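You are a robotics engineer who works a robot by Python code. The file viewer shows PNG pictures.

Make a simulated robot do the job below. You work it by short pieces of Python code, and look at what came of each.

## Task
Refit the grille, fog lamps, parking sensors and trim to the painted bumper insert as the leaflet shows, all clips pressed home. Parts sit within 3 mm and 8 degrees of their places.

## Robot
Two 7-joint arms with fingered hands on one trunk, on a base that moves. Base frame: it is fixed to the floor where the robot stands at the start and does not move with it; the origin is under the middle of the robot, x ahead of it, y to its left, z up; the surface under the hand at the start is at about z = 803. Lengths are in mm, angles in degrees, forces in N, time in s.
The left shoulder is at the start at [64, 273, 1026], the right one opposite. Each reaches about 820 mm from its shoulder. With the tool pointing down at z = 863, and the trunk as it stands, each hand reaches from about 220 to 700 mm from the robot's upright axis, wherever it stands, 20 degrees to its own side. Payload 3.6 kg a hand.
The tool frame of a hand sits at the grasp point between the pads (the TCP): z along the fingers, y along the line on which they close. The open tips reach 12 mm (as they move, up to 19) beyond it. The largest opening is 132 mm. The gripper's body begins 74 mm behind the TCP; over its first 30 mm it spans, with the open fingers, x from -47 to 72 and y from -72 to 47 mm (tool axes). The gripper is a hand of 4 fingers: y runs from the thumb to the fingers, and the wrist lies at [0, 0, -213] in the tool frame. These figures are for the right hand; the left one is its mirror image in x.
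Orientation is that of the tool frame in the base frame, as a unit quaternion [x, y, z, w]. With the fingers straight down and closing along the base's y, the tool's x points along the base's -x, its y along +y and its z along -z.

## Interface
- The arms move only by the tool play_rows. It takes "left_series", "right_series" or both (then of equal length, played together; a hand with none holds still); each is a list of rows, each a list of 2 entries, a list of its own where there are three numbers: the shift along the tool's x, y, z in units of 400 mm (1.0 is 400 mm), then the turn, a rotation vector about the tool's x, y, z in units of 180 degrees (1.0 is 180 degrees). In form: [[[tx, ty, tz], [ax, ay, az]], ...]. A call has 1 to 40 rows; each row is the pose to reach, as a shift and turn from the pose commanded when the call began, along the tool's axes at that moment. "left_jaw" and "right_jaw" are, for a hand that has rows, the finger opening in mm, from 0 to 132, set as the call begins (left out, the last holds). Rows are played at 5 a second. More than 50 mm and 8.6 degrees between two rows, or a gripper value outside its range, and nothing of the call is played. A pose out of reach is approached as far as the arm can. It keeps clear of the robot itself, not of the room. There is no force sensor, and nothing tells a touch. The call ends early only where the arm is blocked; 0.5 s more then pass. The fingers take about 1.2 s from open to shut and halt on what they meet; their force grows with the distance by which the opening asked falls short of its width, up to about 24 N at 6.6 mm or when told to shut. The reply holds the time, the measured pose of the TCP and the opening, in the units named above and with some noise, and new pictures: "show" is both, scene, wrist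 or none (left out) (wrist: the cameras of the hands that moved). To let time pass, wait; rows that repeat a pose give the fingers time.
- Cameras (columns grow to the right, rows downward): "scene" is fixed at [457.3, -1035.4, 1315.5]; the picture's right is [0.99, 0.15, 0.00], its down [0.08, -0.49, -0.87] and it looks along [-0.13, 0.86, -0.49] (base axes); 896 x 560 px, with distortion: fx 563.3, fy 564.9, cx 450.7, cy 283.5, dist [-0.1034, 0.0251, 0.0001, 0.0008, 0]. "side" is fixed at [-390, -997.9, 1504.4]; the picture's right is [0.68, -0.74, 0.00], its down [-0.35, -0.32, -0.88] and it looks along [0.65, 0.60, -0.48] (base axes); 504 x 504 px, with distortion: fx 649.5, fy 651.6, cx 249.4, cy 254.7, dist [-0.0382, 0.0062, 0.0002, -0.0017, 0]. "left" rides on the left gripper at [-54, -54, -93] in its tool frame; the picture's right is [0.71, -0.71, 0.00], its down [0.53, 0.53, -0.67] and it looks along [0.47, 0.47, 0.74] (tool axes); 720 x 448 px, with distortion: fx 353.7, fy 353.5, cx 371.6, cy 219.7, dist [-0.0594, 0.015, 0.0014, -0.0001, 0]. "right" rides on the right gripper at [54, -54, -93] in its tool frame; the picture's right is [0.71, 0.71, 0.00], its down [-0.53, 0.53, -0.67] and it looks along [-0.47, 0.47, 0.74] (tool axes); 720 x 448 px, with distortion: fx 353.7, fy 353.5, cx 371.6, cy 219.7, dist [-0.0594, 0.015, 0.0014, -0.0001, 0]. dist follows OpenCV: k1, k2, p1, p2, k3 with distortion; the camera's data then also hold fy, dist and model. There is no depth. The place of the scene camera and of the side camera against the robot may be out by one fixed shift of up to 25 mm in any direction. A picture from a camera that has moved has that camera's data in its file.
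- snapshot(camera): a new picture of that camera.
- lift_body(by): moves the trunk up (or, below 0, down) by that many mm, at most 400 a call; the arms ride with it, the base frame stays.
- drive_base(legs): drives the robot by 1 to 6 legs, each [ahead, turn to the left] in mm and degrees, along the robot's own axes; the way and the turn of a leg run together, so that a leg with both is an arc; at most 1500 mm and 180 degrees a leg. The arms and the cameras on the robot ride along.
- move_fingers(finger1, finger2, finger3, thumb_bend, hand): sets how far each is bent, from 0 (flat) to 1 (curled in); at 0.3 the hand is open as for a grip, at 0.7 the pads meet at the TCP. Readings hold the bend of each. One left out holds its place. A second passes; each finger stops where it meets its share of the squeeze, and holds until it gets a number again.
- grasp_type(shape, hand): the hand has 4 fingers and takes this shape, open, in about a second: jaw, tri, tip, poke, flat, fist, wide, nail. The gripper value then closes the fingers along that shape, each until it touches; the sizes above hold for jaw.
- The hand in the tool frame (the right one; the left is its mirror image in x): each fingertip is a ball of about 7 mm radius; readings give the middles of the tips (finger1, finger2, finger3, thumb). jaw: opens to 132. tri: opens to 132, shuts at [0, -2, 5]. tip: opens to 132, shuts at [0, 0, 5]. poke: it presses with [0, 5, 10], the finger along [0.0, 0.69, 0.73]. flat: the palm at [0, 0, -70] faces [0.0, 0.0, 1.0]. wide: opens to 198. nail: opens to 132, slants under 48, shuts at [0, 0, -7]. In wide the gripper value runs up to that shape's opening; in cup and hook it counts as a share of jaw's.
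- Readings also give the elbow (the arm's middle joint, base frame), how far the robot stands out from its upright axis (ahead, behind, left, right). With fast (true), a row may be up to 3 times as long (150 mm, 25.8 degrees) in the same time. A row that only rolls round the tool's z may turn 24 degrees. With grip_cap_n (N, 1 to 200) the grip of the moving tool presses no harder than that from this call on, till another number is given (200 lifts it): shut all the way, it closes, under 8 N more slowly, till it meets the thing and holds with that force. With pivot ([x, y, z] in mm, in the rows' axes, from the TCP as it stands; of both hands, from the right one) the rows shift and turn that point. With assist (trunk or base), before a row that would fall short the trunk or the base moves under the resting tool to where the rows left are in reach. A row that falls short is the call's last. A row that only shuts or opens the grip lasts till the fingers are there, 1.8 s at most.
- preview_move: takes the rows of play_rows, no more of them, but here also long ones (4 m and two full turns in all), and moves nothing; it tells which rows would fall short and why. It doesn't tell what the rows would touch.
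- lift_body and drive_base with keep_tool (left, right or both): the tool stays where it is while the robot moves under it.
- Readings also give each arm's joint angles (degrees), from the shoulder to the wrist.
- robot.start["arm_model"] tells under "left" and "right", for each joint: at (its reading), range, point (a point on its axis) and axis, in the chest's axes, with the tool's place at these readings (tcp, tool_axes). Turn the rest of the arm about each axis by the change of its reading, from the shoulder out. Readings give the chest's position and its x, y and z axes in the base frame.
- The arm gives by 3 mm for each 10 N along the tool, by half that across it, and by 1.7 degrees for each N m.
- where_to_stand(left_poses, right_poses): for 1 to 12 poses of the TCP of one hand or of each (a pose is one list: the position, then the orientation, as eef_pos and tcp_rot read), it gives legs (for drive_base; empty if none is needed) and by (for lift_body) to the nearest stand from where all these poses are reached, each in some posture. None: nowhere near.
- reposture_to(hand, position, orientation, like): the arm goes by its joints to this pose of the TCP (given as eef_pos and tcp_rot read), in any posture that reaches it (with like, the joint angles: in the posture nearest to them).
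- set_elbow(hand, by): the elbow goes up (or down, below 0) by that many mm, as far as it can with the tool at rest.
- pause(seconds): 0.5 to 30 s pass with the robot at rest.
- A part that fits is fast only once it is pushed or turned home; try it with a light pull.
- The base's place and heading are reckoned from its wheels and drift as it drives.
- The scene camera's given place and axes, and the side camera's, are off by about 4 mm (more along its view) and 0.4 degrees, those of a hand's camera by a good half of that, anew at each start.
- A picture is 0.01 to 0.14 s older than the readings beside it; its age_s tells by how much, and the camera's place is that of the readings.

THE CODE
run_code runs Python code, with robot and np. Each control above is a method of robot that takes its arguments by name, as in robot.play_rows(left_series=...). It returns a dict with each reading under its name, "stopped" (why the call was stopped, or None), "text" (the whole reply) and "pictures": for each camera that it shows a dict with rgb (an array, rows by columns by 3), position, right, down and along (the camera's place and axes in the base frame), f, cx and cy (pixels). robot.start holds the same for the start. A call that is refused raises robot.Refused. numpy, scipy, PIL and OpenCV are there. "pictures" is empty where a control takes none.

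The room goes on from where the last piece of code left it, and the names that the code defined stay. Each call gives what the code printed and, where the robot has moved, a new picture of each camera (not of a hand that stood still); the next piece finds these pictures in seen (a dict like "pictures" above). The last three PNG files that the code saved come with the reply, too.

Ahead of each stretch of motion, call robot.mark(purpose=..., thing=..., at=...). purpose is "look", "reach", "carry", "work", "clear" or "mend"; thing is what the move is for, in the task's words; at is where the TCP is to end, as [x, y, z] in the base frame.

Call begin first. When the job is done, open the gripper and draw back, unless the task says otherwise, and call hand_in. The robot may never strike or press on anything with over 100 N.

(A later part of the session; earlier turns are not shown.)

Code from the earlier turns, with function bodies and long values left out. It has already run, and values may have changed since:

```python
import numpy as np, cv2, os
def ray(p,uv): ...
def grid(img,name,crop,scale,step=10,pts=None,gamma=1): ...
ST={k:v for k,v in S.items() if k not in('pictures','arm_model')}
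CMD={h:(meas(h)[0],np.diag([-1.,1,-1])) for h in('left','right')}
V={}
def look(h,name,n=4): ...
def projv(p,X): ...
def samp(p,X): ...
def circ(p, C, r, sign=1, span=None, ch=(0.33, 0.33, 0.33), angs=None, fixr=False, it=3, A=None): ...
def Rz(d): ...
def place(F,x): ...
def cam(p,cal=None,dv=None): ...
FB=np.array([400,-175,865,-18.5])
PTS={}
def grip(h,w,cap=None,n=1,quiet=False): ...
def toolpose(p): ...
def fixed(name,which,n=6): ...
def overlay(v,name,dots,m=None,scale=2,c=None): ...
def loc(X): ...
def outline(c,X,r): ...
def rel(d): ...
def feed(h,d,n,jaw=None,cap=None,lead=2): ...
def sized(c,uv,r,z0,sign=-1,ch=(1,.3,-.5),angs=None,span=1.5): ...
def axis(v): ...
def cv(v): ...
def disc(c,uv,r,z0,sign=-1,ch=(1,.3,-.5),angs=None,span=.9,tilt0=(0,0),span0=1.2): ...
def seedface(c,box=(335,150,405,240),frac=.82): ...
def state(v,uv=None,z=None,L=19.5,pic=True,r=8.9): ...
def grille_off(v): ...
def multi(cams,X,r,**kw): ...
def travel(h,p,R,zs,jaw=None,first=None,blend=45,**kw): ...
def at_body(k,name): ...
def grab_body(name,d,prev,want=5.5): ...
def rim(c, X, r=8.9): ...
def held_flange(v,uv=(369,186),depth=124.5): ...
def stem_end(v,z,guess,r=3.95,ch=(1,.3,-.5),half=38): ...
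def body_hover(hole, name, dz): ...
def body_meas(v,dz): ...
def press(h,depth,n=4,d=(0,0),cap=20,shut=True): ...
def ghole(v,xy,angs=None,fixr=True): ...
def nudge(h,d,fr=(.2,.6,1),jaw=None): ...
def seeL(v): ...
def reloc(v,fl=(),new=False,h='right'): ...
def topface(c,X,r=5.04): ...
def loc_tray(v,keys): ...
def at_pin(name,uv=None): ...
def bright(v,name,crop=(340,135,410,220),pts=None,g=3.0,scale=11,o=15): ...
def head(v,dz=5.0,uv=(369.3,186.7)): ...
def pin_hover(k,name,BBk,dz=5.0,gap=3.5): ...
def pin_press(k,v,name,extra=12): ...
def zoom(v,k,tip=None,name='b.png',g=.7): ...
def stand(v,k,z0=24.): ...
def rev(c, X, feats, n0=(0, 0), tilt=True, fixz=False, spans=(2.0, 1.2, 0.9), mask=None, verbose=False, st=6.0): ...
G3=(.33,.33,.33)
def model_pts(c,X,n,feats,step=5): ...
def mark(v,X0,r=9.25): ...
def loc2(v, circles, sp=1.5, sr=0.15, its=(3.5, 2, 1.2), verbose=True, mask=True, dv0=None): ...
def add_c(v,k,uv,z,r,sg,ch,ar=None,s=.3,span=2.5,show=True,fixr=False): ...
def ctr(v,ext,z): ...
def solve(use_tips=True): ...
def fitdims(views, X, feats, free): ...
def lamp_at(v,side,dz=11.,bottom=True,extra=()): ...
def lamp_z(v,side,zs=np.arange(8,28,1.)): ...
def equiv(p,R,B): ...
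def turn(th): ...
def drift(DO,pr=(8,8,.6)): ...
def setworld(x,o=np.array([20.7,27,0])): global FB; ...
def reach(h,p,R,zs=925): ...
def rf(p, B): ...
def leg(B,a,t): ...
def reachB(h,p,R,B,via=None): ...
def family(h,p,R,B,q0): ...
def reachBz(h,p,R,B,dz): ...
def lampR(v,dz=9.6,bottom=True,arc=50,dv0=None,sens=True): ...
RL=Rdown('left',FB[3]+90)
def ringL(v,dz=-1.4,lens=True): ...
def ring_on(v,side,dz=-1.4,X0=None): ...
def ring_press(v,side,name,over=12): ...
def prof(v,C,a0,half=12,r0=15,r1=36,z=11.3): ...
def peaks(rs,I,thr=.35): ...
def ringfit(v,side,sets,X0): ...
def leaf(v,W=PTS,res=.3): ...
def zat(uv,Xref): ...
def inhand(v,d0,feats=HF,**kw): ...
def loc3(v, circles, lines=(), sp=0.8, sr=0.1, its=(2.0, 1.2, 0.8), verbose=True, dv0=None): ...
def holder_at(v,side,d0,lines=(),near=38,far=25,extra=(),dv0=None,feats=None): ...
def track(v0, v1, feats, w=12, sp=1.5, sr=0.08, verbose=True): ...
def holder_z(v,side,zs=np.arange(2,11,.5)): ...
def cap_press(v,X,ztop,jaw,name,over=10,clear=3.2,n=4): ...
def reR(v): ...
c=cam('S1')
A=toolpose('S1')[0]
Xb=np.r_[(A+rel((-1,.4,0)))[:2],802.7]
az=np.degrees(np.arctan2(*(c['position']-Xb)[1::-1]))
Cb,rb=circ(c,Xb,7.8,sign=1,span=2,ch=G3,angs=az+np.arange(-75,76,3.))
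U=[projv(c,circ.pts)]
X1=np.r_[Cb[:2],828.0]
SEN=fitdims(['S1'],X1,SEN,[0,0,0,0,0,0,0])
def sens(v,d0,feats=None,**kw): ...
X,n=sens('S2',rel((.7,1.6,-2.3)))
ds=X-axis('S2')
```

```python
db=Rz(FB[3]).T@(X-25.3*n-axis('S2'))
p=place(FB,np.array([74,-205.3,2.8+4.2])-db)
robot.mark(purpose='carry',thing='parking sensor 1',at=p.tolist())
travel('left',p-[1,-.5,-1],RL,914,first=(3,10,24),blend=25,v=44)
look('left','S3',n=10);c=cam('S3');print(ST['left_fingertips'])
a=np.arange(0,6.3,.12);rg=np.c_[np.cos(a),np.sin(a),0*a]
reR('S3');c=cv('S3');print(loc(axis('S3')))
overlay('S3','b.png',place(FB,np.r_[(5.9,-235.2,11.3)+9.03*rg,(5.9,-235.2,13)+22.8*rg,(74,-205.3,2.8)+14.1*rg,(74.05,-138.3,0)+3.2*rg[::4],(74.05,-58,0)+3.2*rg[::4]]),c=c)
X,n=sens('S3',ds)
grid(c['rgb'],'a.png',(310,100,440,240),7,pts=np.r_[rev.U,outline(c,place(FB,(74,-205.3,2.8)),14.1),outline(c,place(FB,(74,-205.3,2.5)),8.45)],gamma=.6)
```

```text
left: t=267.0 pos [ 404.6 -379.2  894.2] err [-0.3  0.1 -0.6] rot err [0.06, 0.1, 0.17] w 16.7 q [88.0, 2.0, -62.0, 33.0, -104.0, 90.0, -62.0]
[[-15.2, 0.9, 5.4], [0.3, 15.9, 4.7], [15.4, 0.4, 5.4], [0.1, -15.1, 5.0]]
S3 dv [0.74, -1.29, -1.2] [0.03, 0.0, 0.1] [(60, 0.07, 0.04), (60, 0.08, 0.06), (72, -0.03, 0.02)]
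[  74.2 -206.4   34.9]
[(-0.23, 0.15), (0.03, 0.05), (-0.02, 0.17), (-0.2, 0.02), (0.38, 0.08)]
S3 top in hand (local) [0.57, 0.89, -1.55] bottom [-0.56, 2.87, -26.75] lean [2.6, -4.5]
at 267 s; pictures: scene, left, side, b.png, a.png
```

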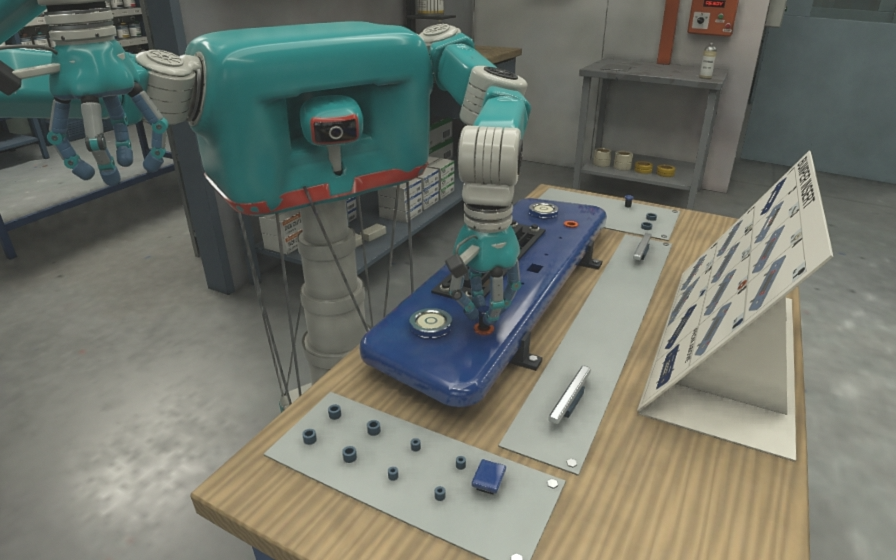

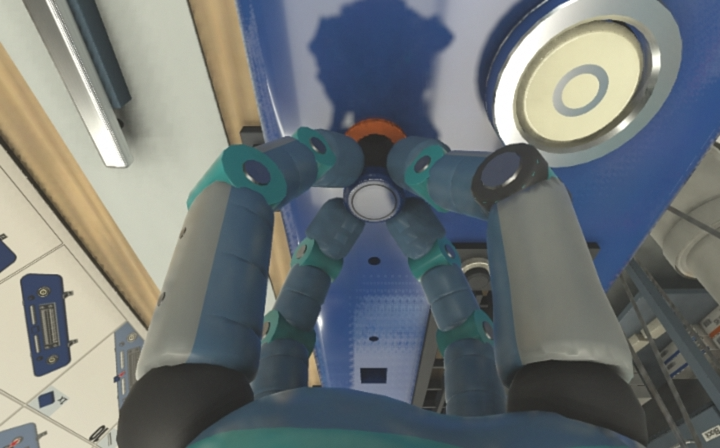

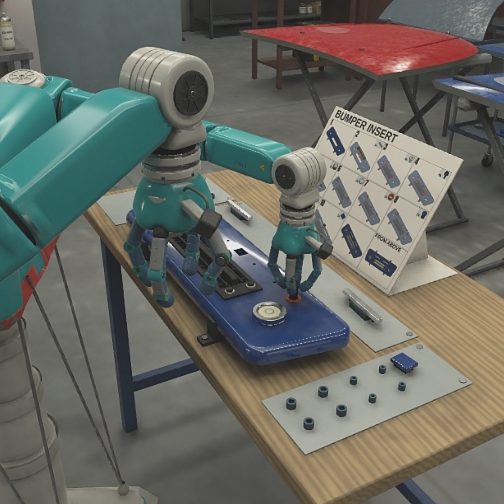

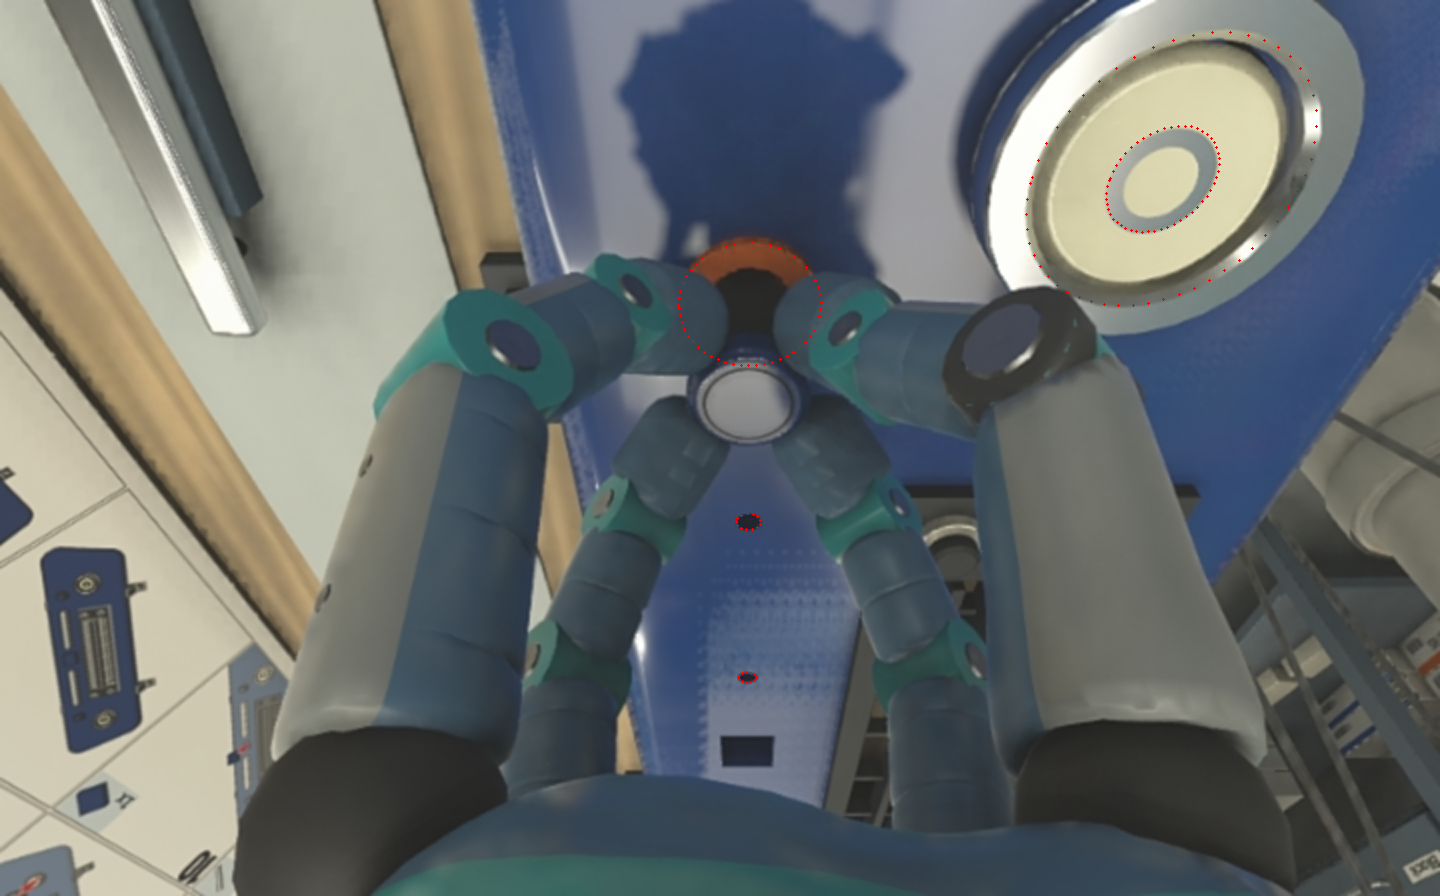

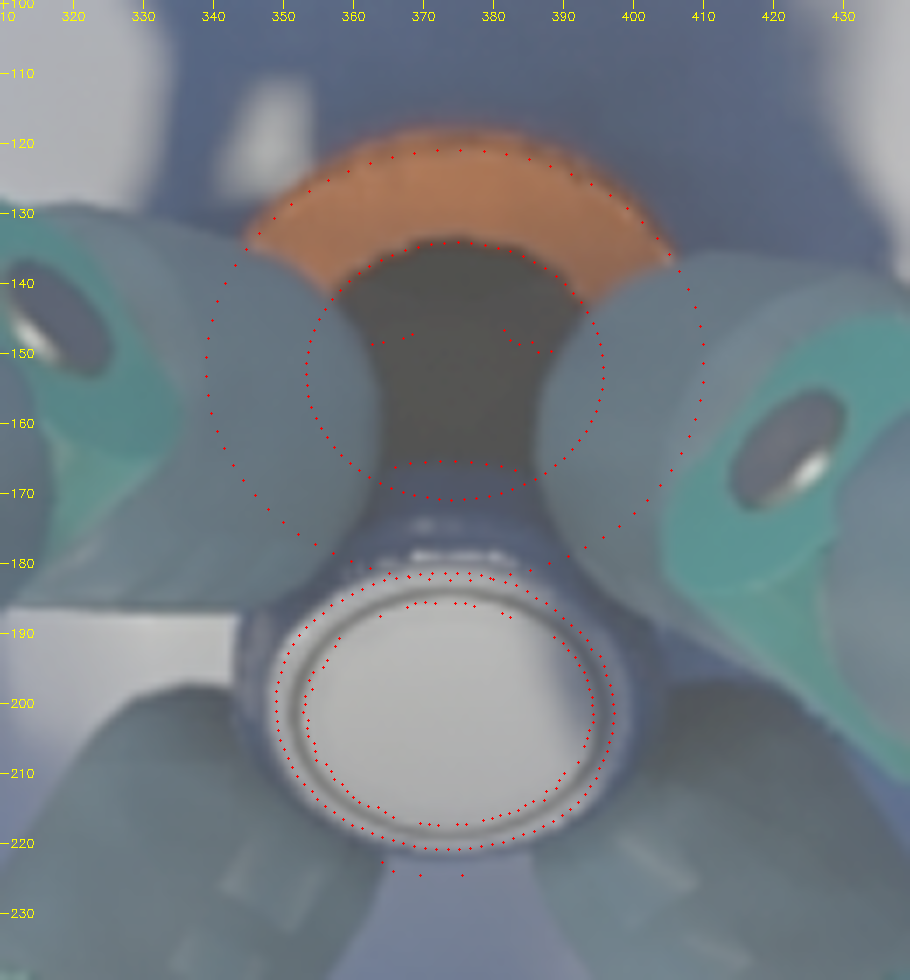

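```python
dv3=V['S3']['dv'].copy()
look('left','S3b',n=40);reR('S3b');c=cv('S3b');print(loc(axis('S3b')))
import inspect
def stretch(img,lo,hi): return np.clip((img.astype(float)-lo)*255/(hi-lo),0,255).astype(np.uint8)
I=c['rgb'];print(I[132:168,374].tolist())
grid(stretch(I,25,55),'a.png',(340,115,410,185),13)
SEN2=[(6.79,0,0,360,-1,G3),(7.94,0,0,360,1,G3),SEN[3]]
X,n=sens('S3b',ds,feats=SEN2,tilt=False,n0=(0,0))
grid(V['scS']['rgb'] if 0 else fixed('scS3','scene',n=20)['rgb'],'b.png',(455,295,515,345),16,gamma=.6)
grid(fixed('sdS3','side',n=20)['rgb'],'c.png',(270,265,320,315),16,gamma=.6)
```

```text
S3b dv [0.75, -1.3, -1.22] [0.03, 0.01, 0.1] [(60, 0.07, 0.04), (60, 0.08, 0.06), (72, -0.02, 0.02)]
[  74.2 -206.4   34.9]
[[117, 70, 49], [93, 60, 45], [58, 41, 33], [43, 37, 33], [40, 39, 37], [40, 40, 38], [40, 40, 38], [40, 40, 38], [40, 40, 38], [40, 40, 38], [41, 40, 39], [41, 40, 40], [42, 41, 40], [43, 42, 41], [43, 42, 41], [43, 43, 41], [43, 43, 41], [43, 43, 42], [43, 43, 42], [43, 43, 41], [43, 42, 42], [43, 43, 42], [43, 43, 42], [43, 43, 42], [43, 43, 42], [43, 43, 42], [43, 43, 42], [43, 43, 42], [43, 43, 41], [42, 42, 41], [42, 42, 41], [42, 41, 41], [41, 41, 42], [41, 42, 44], [40, 43, 50], [41, 45, 55]]
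[(0.21, 0.07), (-0.08, 0.06), (-0.04, 0.02)]
S3b top in hand (local) [0.49, 2.03, -2.74] bottom [0.49, 2.03, -28.04] lean [-0.0, -0.0]
at 267 s; pictures: a.png, b.png, c.png
```

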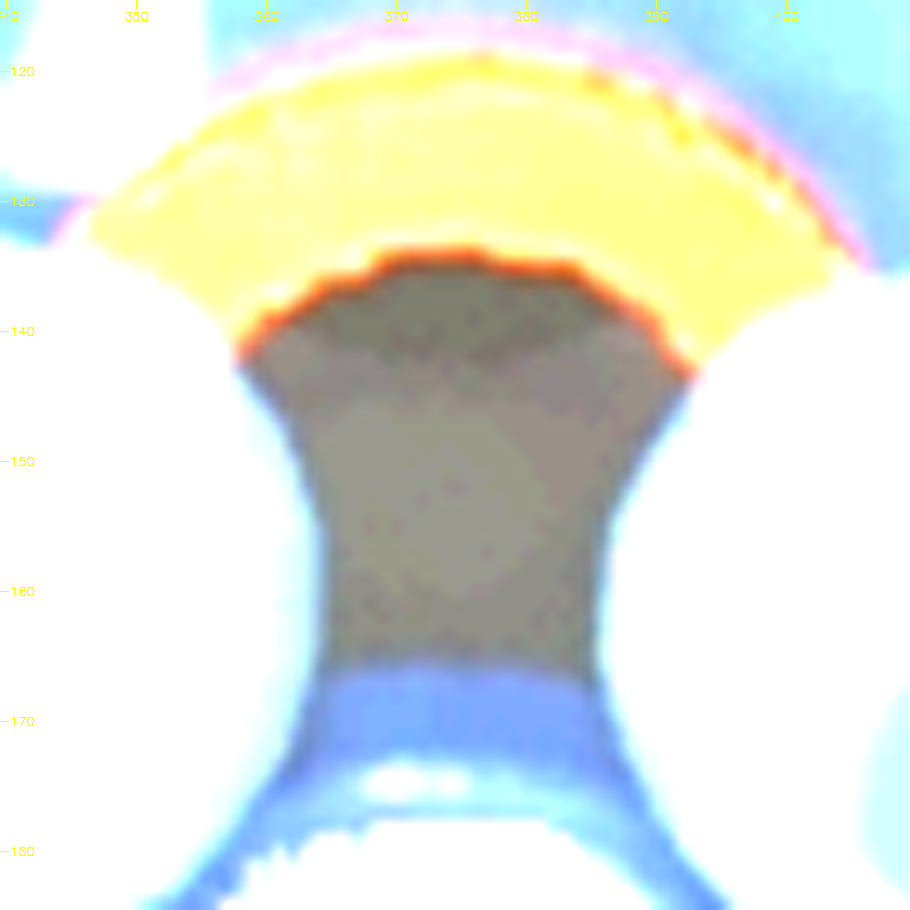

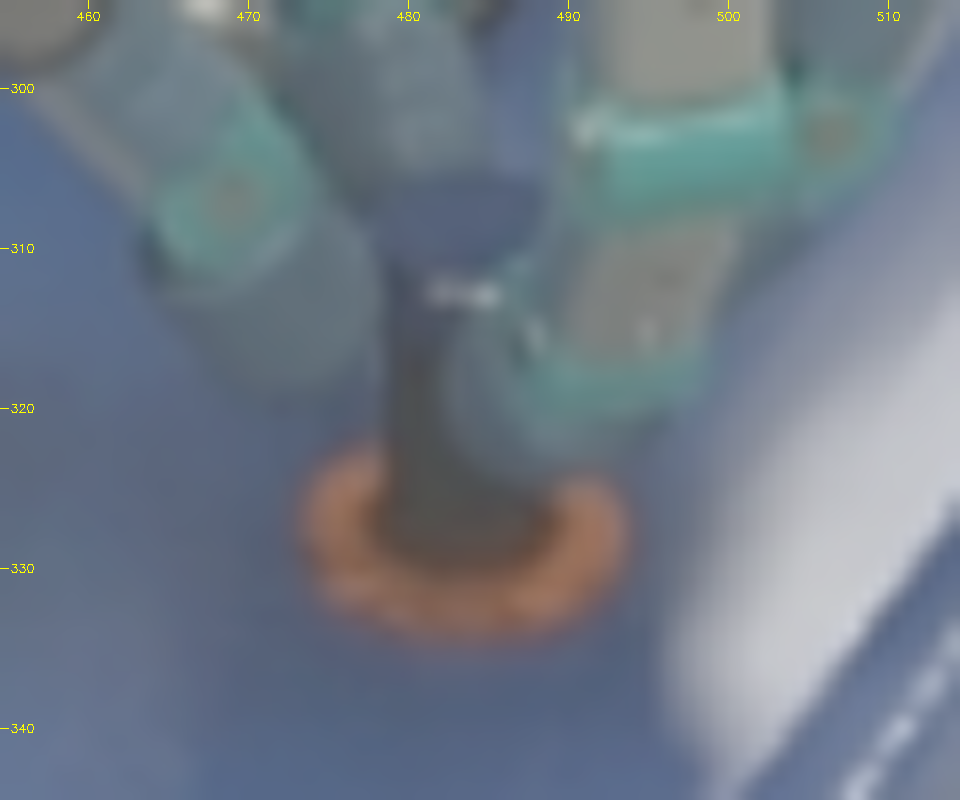

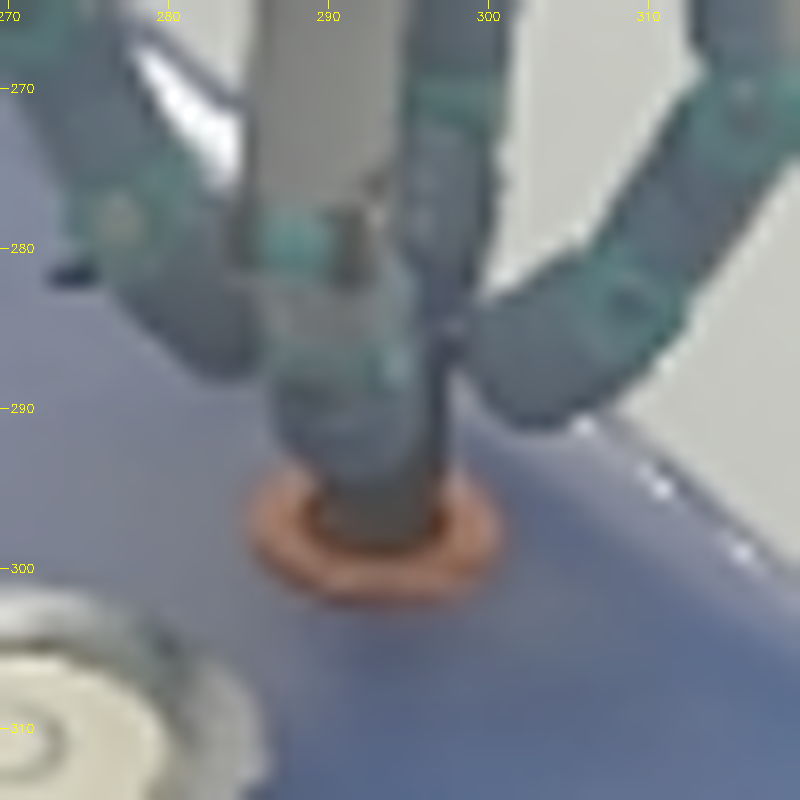

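```python
def bore(v,side,z=2.5):
    c=cv(v);X=place(FB,(74,205.3*side,z));az=np.degrees(np.arctan2(*(c['position']-X)[1::-1]))
    C,r=circ(c,X,8.5,sign=1,span=1.5,ch=(1,0,0),angs=az+np.arange(-45,46,3.),fixr=True);U=projv(c,circ.pts)
    C2,r=circ(c,place(FB,(74,205.3*side,0.3)),14.1,sign=-1,span=1.5,ch=(1,0,-1),angs=az+np.arange(-45,46,2.),fixr=True);bore.U=np.r_[U,projv(c,circ.pts)]
    print('bore',np.round(loc(C),2).tolist(),'flange foot',np.round(loc(C2),2).tolist());return loc(C)
B=bore('S3b',-1)
nudge('left',(-.1,-1.05,-3.0))
look('left','S4',n=30);reR('S4');B=bore('S4',-1);print('axis',np.round(loc(axis('S4')),2).tolist(),'foot',np.round(loc(axis('S4'))+db-[B[0],B[1],2.8],2).tolist())
X,n=sens('S4',ds,feats=SEN2,tilt=False)
c=cv('S4');grid(stretch(c['rgb'],25,55),'a.png',(340,115,410,185),13,pts=np.r_[bore.U,outline(c,axis('S4')+rel(db),8.0)])
```

```text
bore [73.88, -205.59, 2.5] flange foot [73.98, -205.18, 0.3]
left: t=268.2 pos [ 403.1 -380.2  891.5] err [-1.3  0.1 -0.3] rot err [0.0, 0.0, 0.11] w 16.6 q [88.0, 2.0, -62.0, 32.0, -104.0, 90.0, -63.0]
S4 dv [0.25, -1.3, -0.74] [0.03, 0.02, 0.15] [(60, 0.08, 0.03), (60, 0.0, 0.07), (72, -0.04, 0.02)]
bore [73.88, -205.61, 2.5] flange foot [73.96, -205.17, 0.3]
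axis [73.28, -207.74, 32.07] foot [-0.64, -0.05, 1.14]
[(0.24, 0.04), (-0.09, 0.04), (-0.01, 0.01)]
S4 top in hand (local) [0.41, 2.55, -3.43] bottom [0.41, 2.55, -28.73] lean [0.0, -0.0]
at 268 s; pictures: scene, left, side, a.png
```

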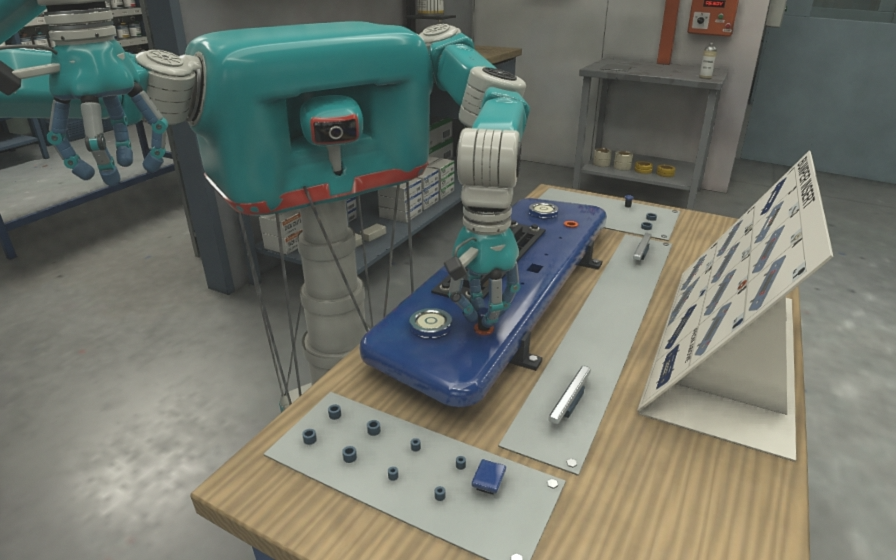

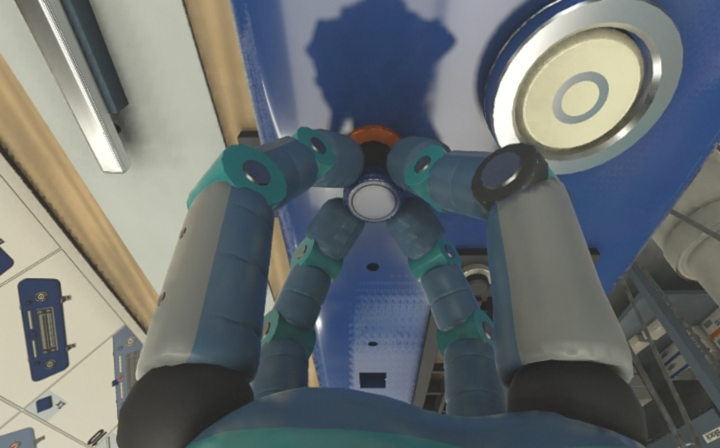

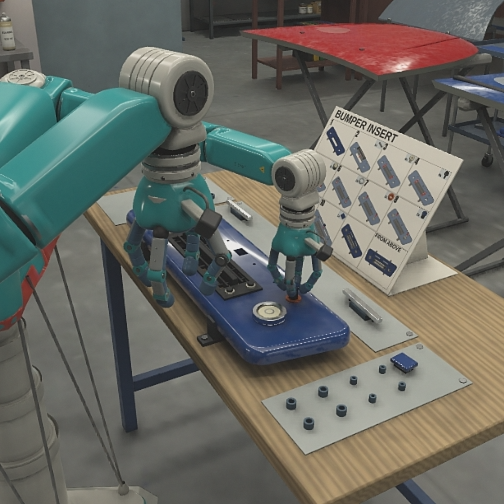

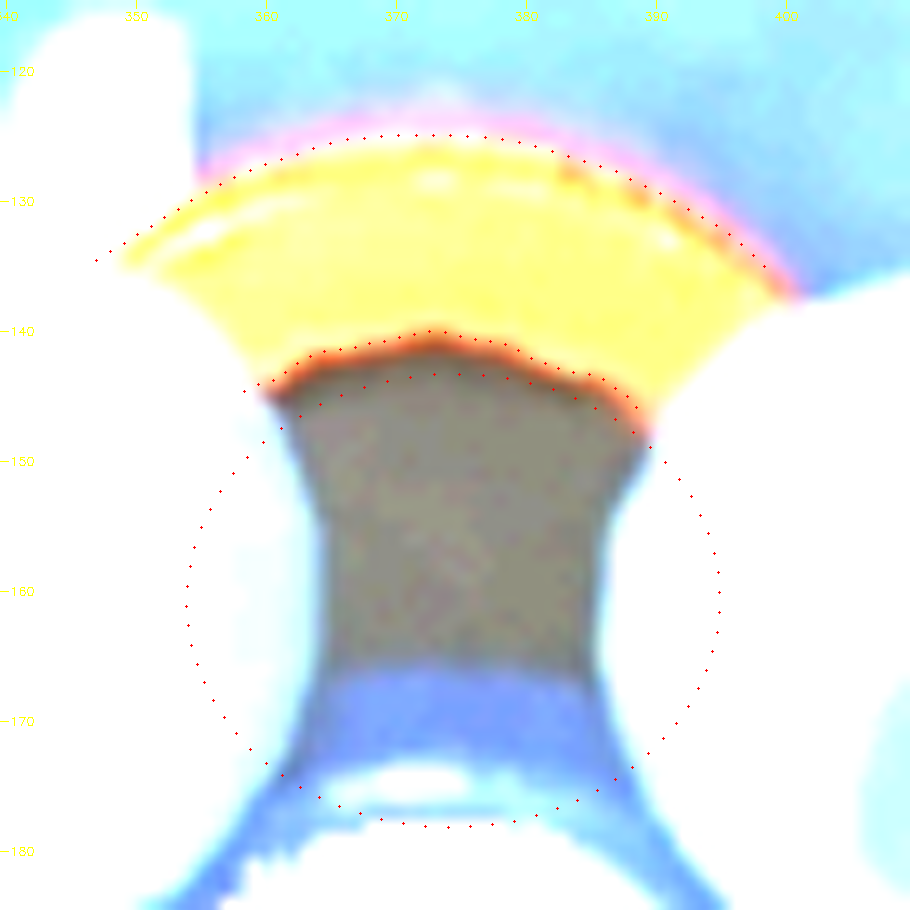

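```python
nudge('left',(.55,.1,-6.0),fr=(.05,.3,.62,1))
look('left','S5',n=16);reR('S5');print('axis',np.round(loc(axis('S5')),2).tolist(),'foot',np.round(loc(axis('S5'))+db-[B[0],B[1],2.8],2).tolist())
X,n=sens('S5',ds,feats=SEN2,tilt=False);print(ST['left_fingertips'])
c=cv('S5');grid(c['rgb'],'a.png',(310,110,440,240),8,pts=np.r_[rev.U,outline(c,place(FB,(74,-205.3,2.8)),8.45)],gamma=.6)
```

```text
left: t=269.5 pos [ 405.1 -380.4  884.8] err [ 0.1 -0.  -1. ] rot err [0.06, 0.1, 0.17] w 16.2 q [88.0, 1.0, -62.0, 31.0, -104.0, 89.0, -63.0]
S5 dv [1.85, -0.72, -0.87] [0.0, -0.01, 0.22] [(60, 0.09, 0.03), (60, 0.06, 0.06), (72, -0.04, 0.02)]
axis [74.22, -207.2, 25.75] foot [0.3, 0.49, -5.18]
[(0.21, 0.07), (-0.13, 0.09), (-0.02, 0.03)]
S5 top in hand (local) [0.46, 2.19, -2.94] bottom [0.46, 2.19, -28.24] lean [0.0, -0.0]
[[-15.2, 0.9, 5.4], [0.3, 15.9, 4.7], [15.4, 0.4, 5.4], [0.1, -15.1, 5.0]]
at 270 s; pictures: scene, left, side, a.png
```

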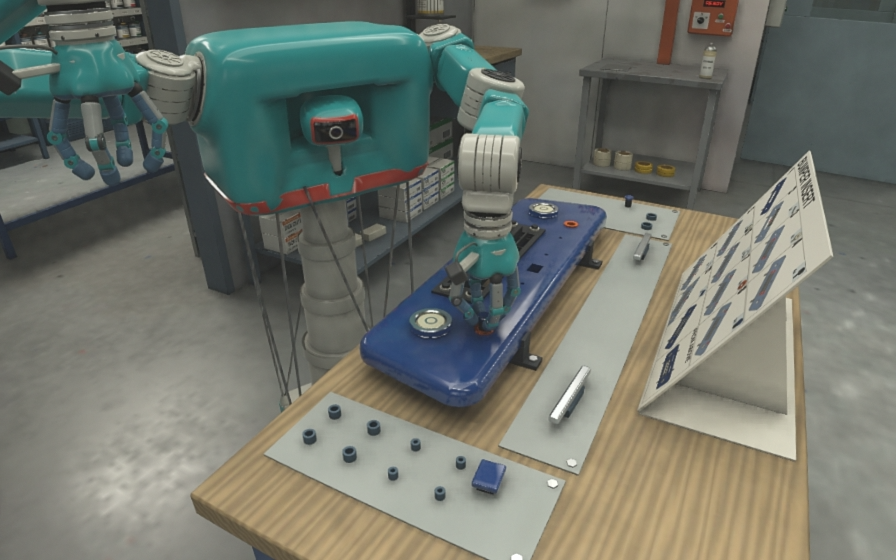

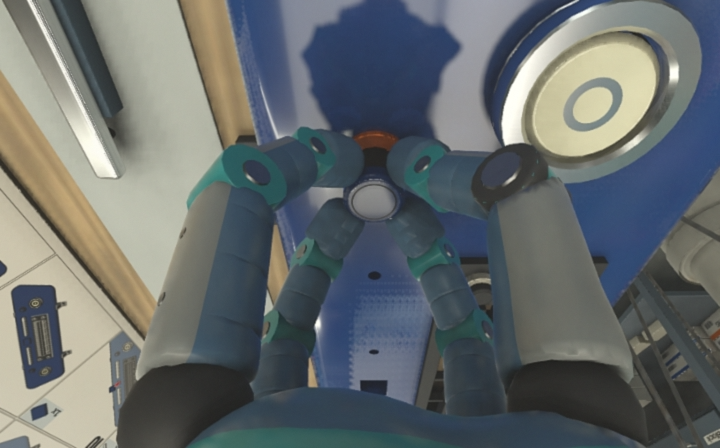

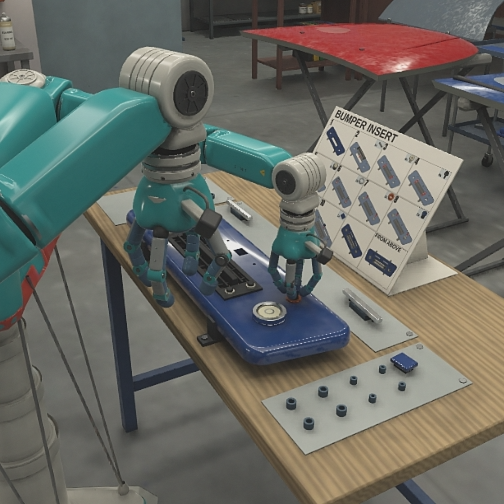

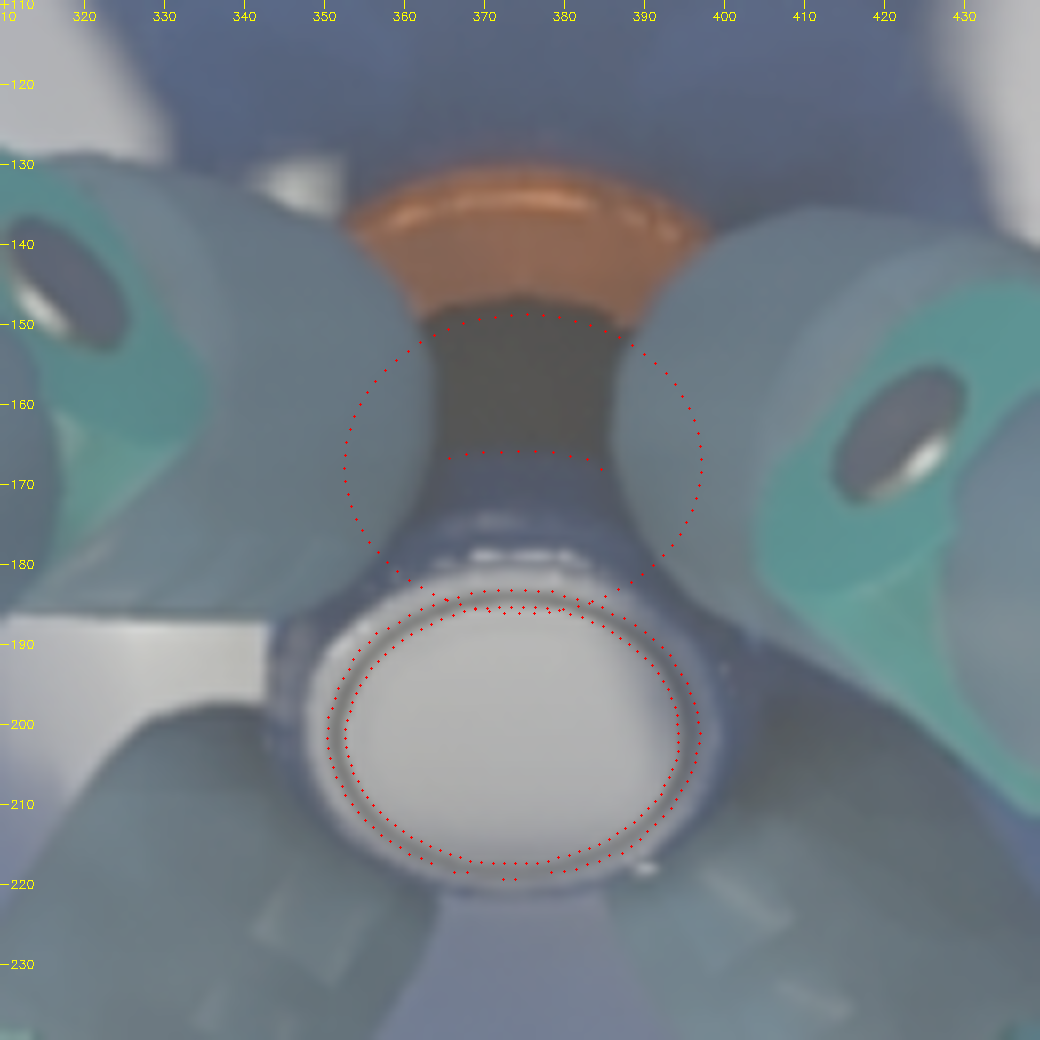

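```python
nudge('left',(-.3,-.3,-6.3),fr=(.4,.8,1))
grip('left',32)
look('left','S6',n=12);reR('S6');print('axis',np.round(loc(axis('S6')),2).tolist())
def sens_z(v,side,feats=None):
    c=cv(v);a=np.radians(np.arange(0,360,6.));rg=np.c_[np.cos(a),np.sin(a),0*a];zs=np.arange(7,20,.25);H=np.array([74,205.3*side,0])
    S_=lambda z,r:(samp(c,place(FB,H+[0,0,z])+r*rg)@np.array([.2,.2,.6])).mean()
    sc=[S_(z,6.2)+S_(z,8.4)-2*S_(z,7.3) for z in zs];z=zs[np.argmax(sc)]
    X,n=rev(c,place(FB,H+[0,0,z]),feats or [(6.9,0,0,360,-1,(0,0,1)),(7.85,0,0,360,1,(0,0,1))],tilt=False,verbose=True,spans=(1.,.7,.5))
    u=projv(c,X)[0];d=ray(c,u);o=c['position'];Xc=place(FB,H);t=((Xc-o)[:2]@d[:2])/(d[:2]@d[:2])
    print('z0',z,'top by size',loc(X),'if centred',loc(o+t*d),'axis',loc(axis(v)))
    grid(c['rgb'],'a.png',(310,110,440,240),8,pts=rev.U,gamma=.6);return loc(o+t*d)
t=sens_z('S6',-1)
```

```text
left: t=270.5 pos [ 404.1 -381.1  878.6] err [-0.5 -0.5 -0.9] rot err [0.06, 0.1, 0.01] w 15.9 q [88.0, 1.0, -63.0, 30.0, -105.0, 88.0, -64.0]
left: t=271.7 pos [ 404.2 -381.1  878.6] err [-0.4 -0.5 -0.9] rot err [0.06, 0.1, 0.01] w 29.9 q [88.0, 1.0, -63.0, 30.0, -105.0, 88.0, -64.0]
S6 dv [0.89, 0.16, -1.29] [-0.09, 0.02, 0.1] [(60, 0.08, 0.05), (60, 0.0, 0.05), (72, -0.03, 0.02)]
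axis [74.04, -207.45, 19.51]
[(0.09, 0.03), (-0.09, 0.04)]
z0 7.75 top by size [  74.3 -205.2    7.7] if centred [  74.3 -205.3    7.9] axis [  74.  -207.5   19.5]
at 272 s; pictures: scene, left, side, a.png
```

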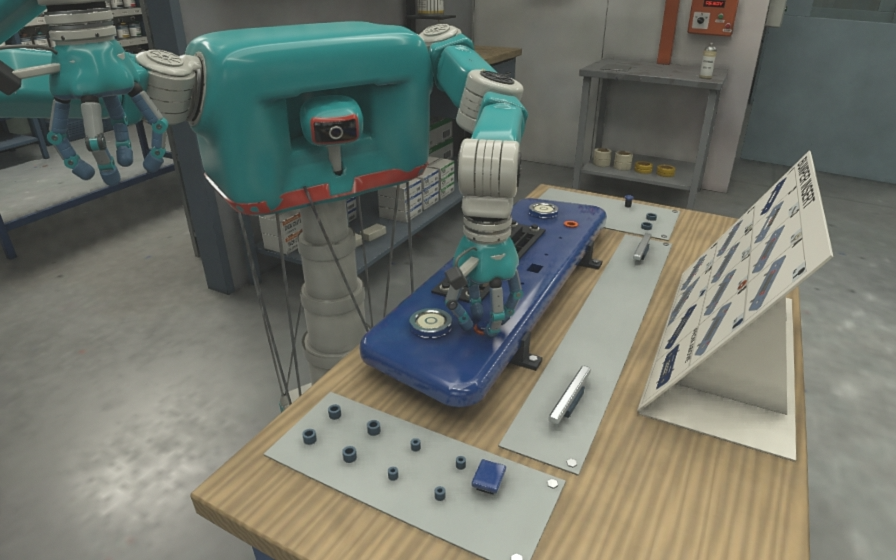

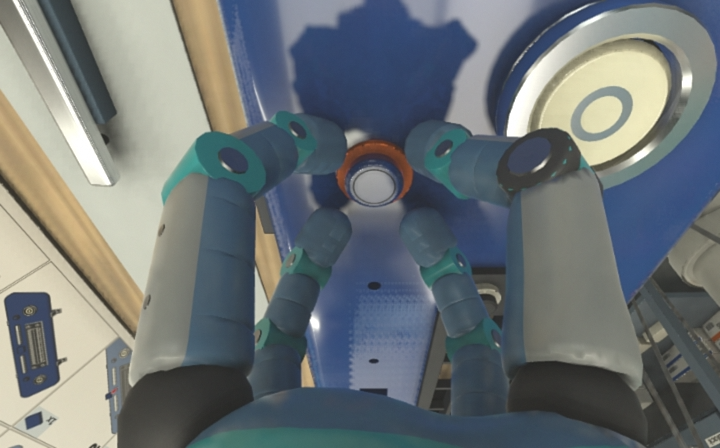

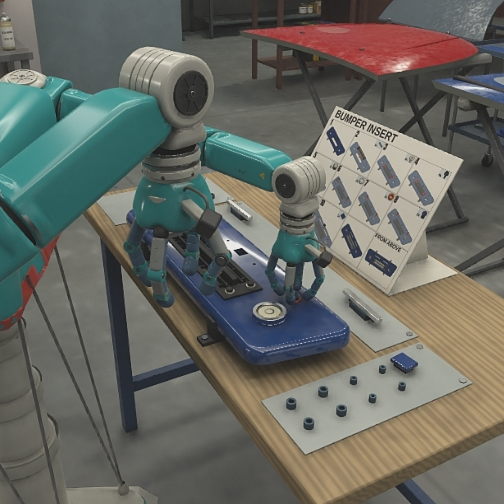

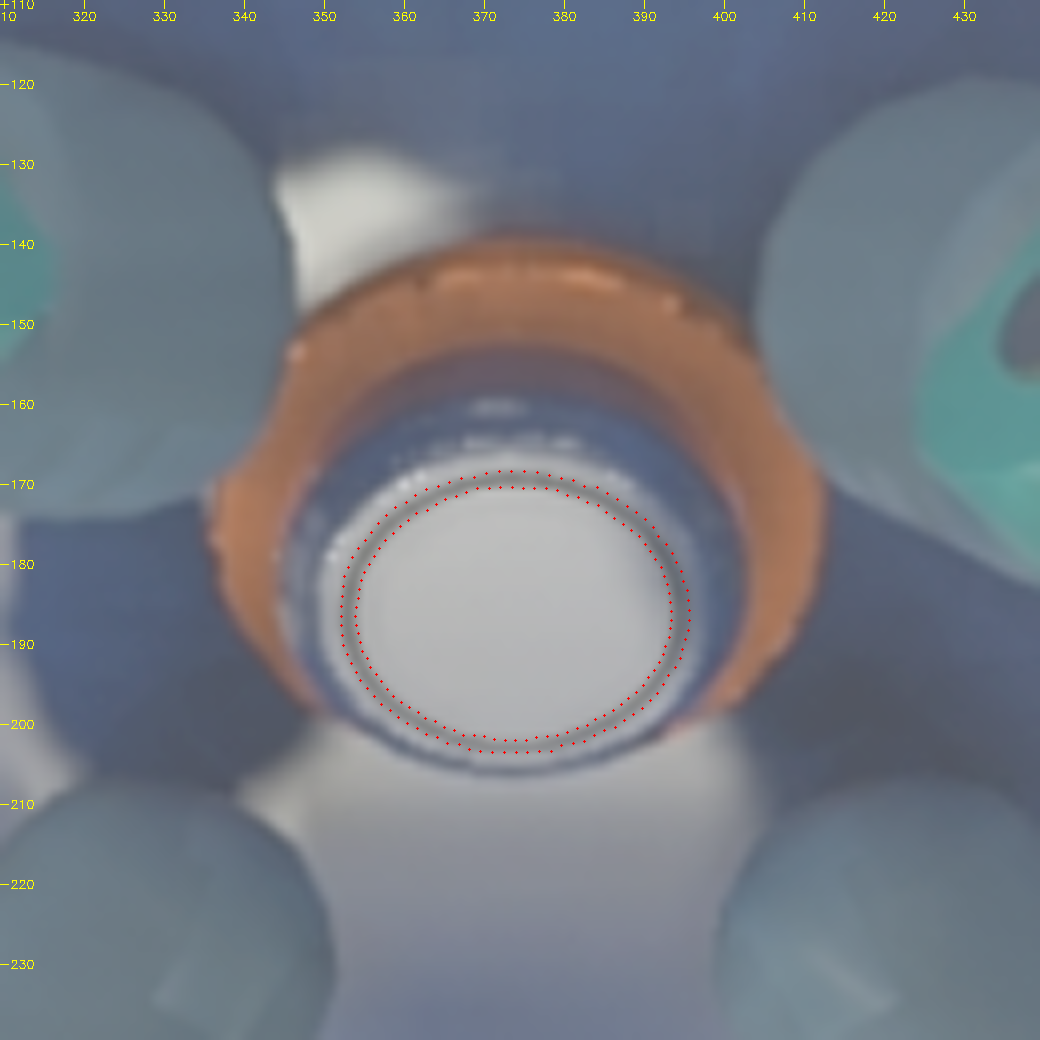

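```python
cap_press('S6',(73.8,-206.2),7.8,0,'parking sensor 1',over=10)
look('left','S7',n=6);reR('S7');print(loc(axis('S7')),ST['left_fingertips'])
print(loc(PTS['s2']),PTS['s2'], V['Q1']['pose'][0], toolpose('Q1')[0])
c=cam('Q1');X=np.r_[PTS['s2'][:2],828];grid(c['rgb'],'b.png',(310,245,400,335),9,pts=np.r_[outline(c,X,7.3),outline(c,X-[0,0,25.3],8)],gamma=.6)
```

```text
left: t=275.0 pos [ 403.6 -378.8  882.4] err [-1.2  0.5 10.9] rot err [-0.16, -0.04, 0.17] w 0.2 q [88.0, 1.0, -63.0, 31.0, -105.0, 88.0, -63.0]
S7 dv [1.2, -0.51, -1.04] [-0.08, 0.0, 0.14] [(60, 0.1, 0.04), (60, 0.0, 0.07), (72, -0.02, 0.02)]
[  73.6 -206.1   23.2] [[-5.5, -0.6, 6.2], [-0.2, 5.3, 4.7], [5.0, -0.4, 5.8], [-0.7, -5.1, 4.9]]
[129.8 511.4 -33.1] [692.8 281.6 825.6] [667.6 234.3 818.2] [668.5 237.  818.9]
at 275 s; pictures: scene, left, side, b.png
```

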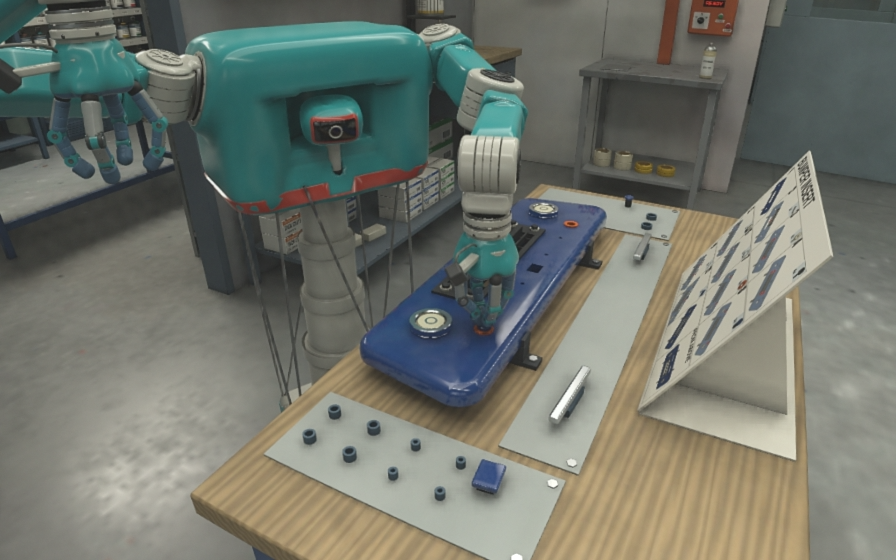

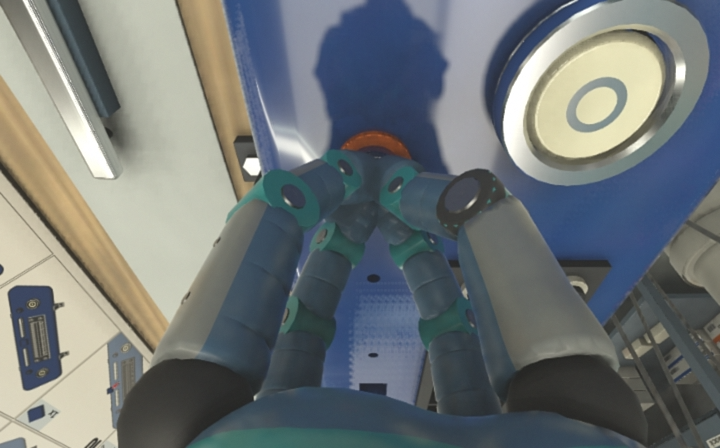

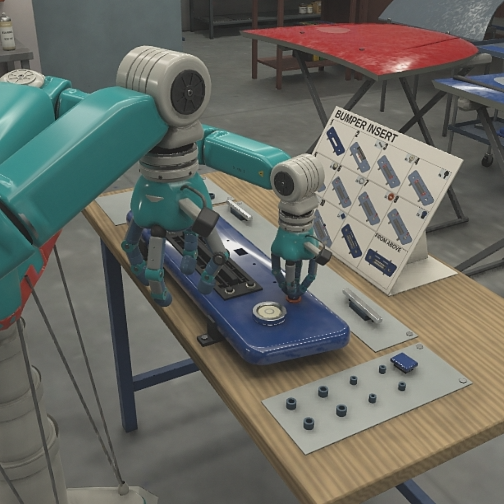

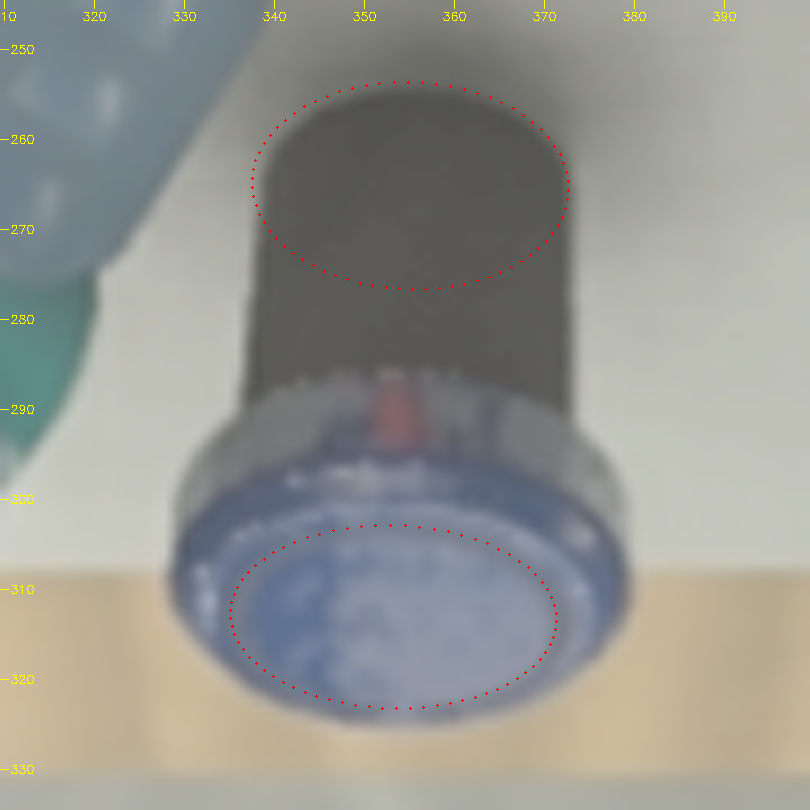

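```python
s2=np.array([692.3,281.0,830.6]);p=s2-rel((.3,1.6,0))
robot.mark(purpose='reach',thing='parking sensor 2',at=p.tolist())
travel('left',p-[-1.5,1.5,0],RL,902,jaw=34,first=(18,),blend=30,v=45)
look('left','T1',n=10);c=cam('T1');A=toolpose('T1')[0];print(A,ST['left_fingertips'])
Xb=np.r_[(A+rel((.3,1.6,0)))[:2],802.7];az=np.degrees(np.arctan2(*(c['position']-Xb)[1::-1]))
Cb,rb=circ(c,Xb,8,sign=1,span=4,ch=G3,angs=az+np.arange(-75,76,3.),it=4);print(rb,Rz(FB[3]).T@(Cb-A))
X,n=sens('T1',Cb-A+[0,0,25.3],feats=SEN)
grid(c['rgb'],'a.png',(300,105,450,250),7,pts=rev.U,gamma=.6)
grid(fixed('scT1','scene',n=20)['rgb'],'b.png',(455,305,515,350),16,gamma=.6)
```

```text
left: t=279.9 pos [692.6 279.3 830.5] err [-0.4  1.2 -0.1] rot err [-0.1, 0.06, 0.17] w 33.6 q [19.0, 106.0, -54.0, 92.0, -71.0, 54.0, -118.0]
[692.7 279.1 830.9] [[-24.2, 0.3, 5.3], [-0.1, 22.8, 5.0], [22.5, -0.3, 4.9], [-0.6, -23.6, 4.9]]
8.001741180896792 [ -0.8   0.6 -28.2]
[(0.04, 0.02), (-0.03, 0.04), (-0.02, 0.02), (0.04, 0.05), (-0.02, 0.03), (0.05, 0.01), (-0.03, 0.02)]
T1 top in hand (local) [-0.81, 1.14, -3.77] bottom [-0.92, 1.01, -29.07] lean [0.2, 0.3]
at 280 s; pictures: scene, left, side, a.png, b.png
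```

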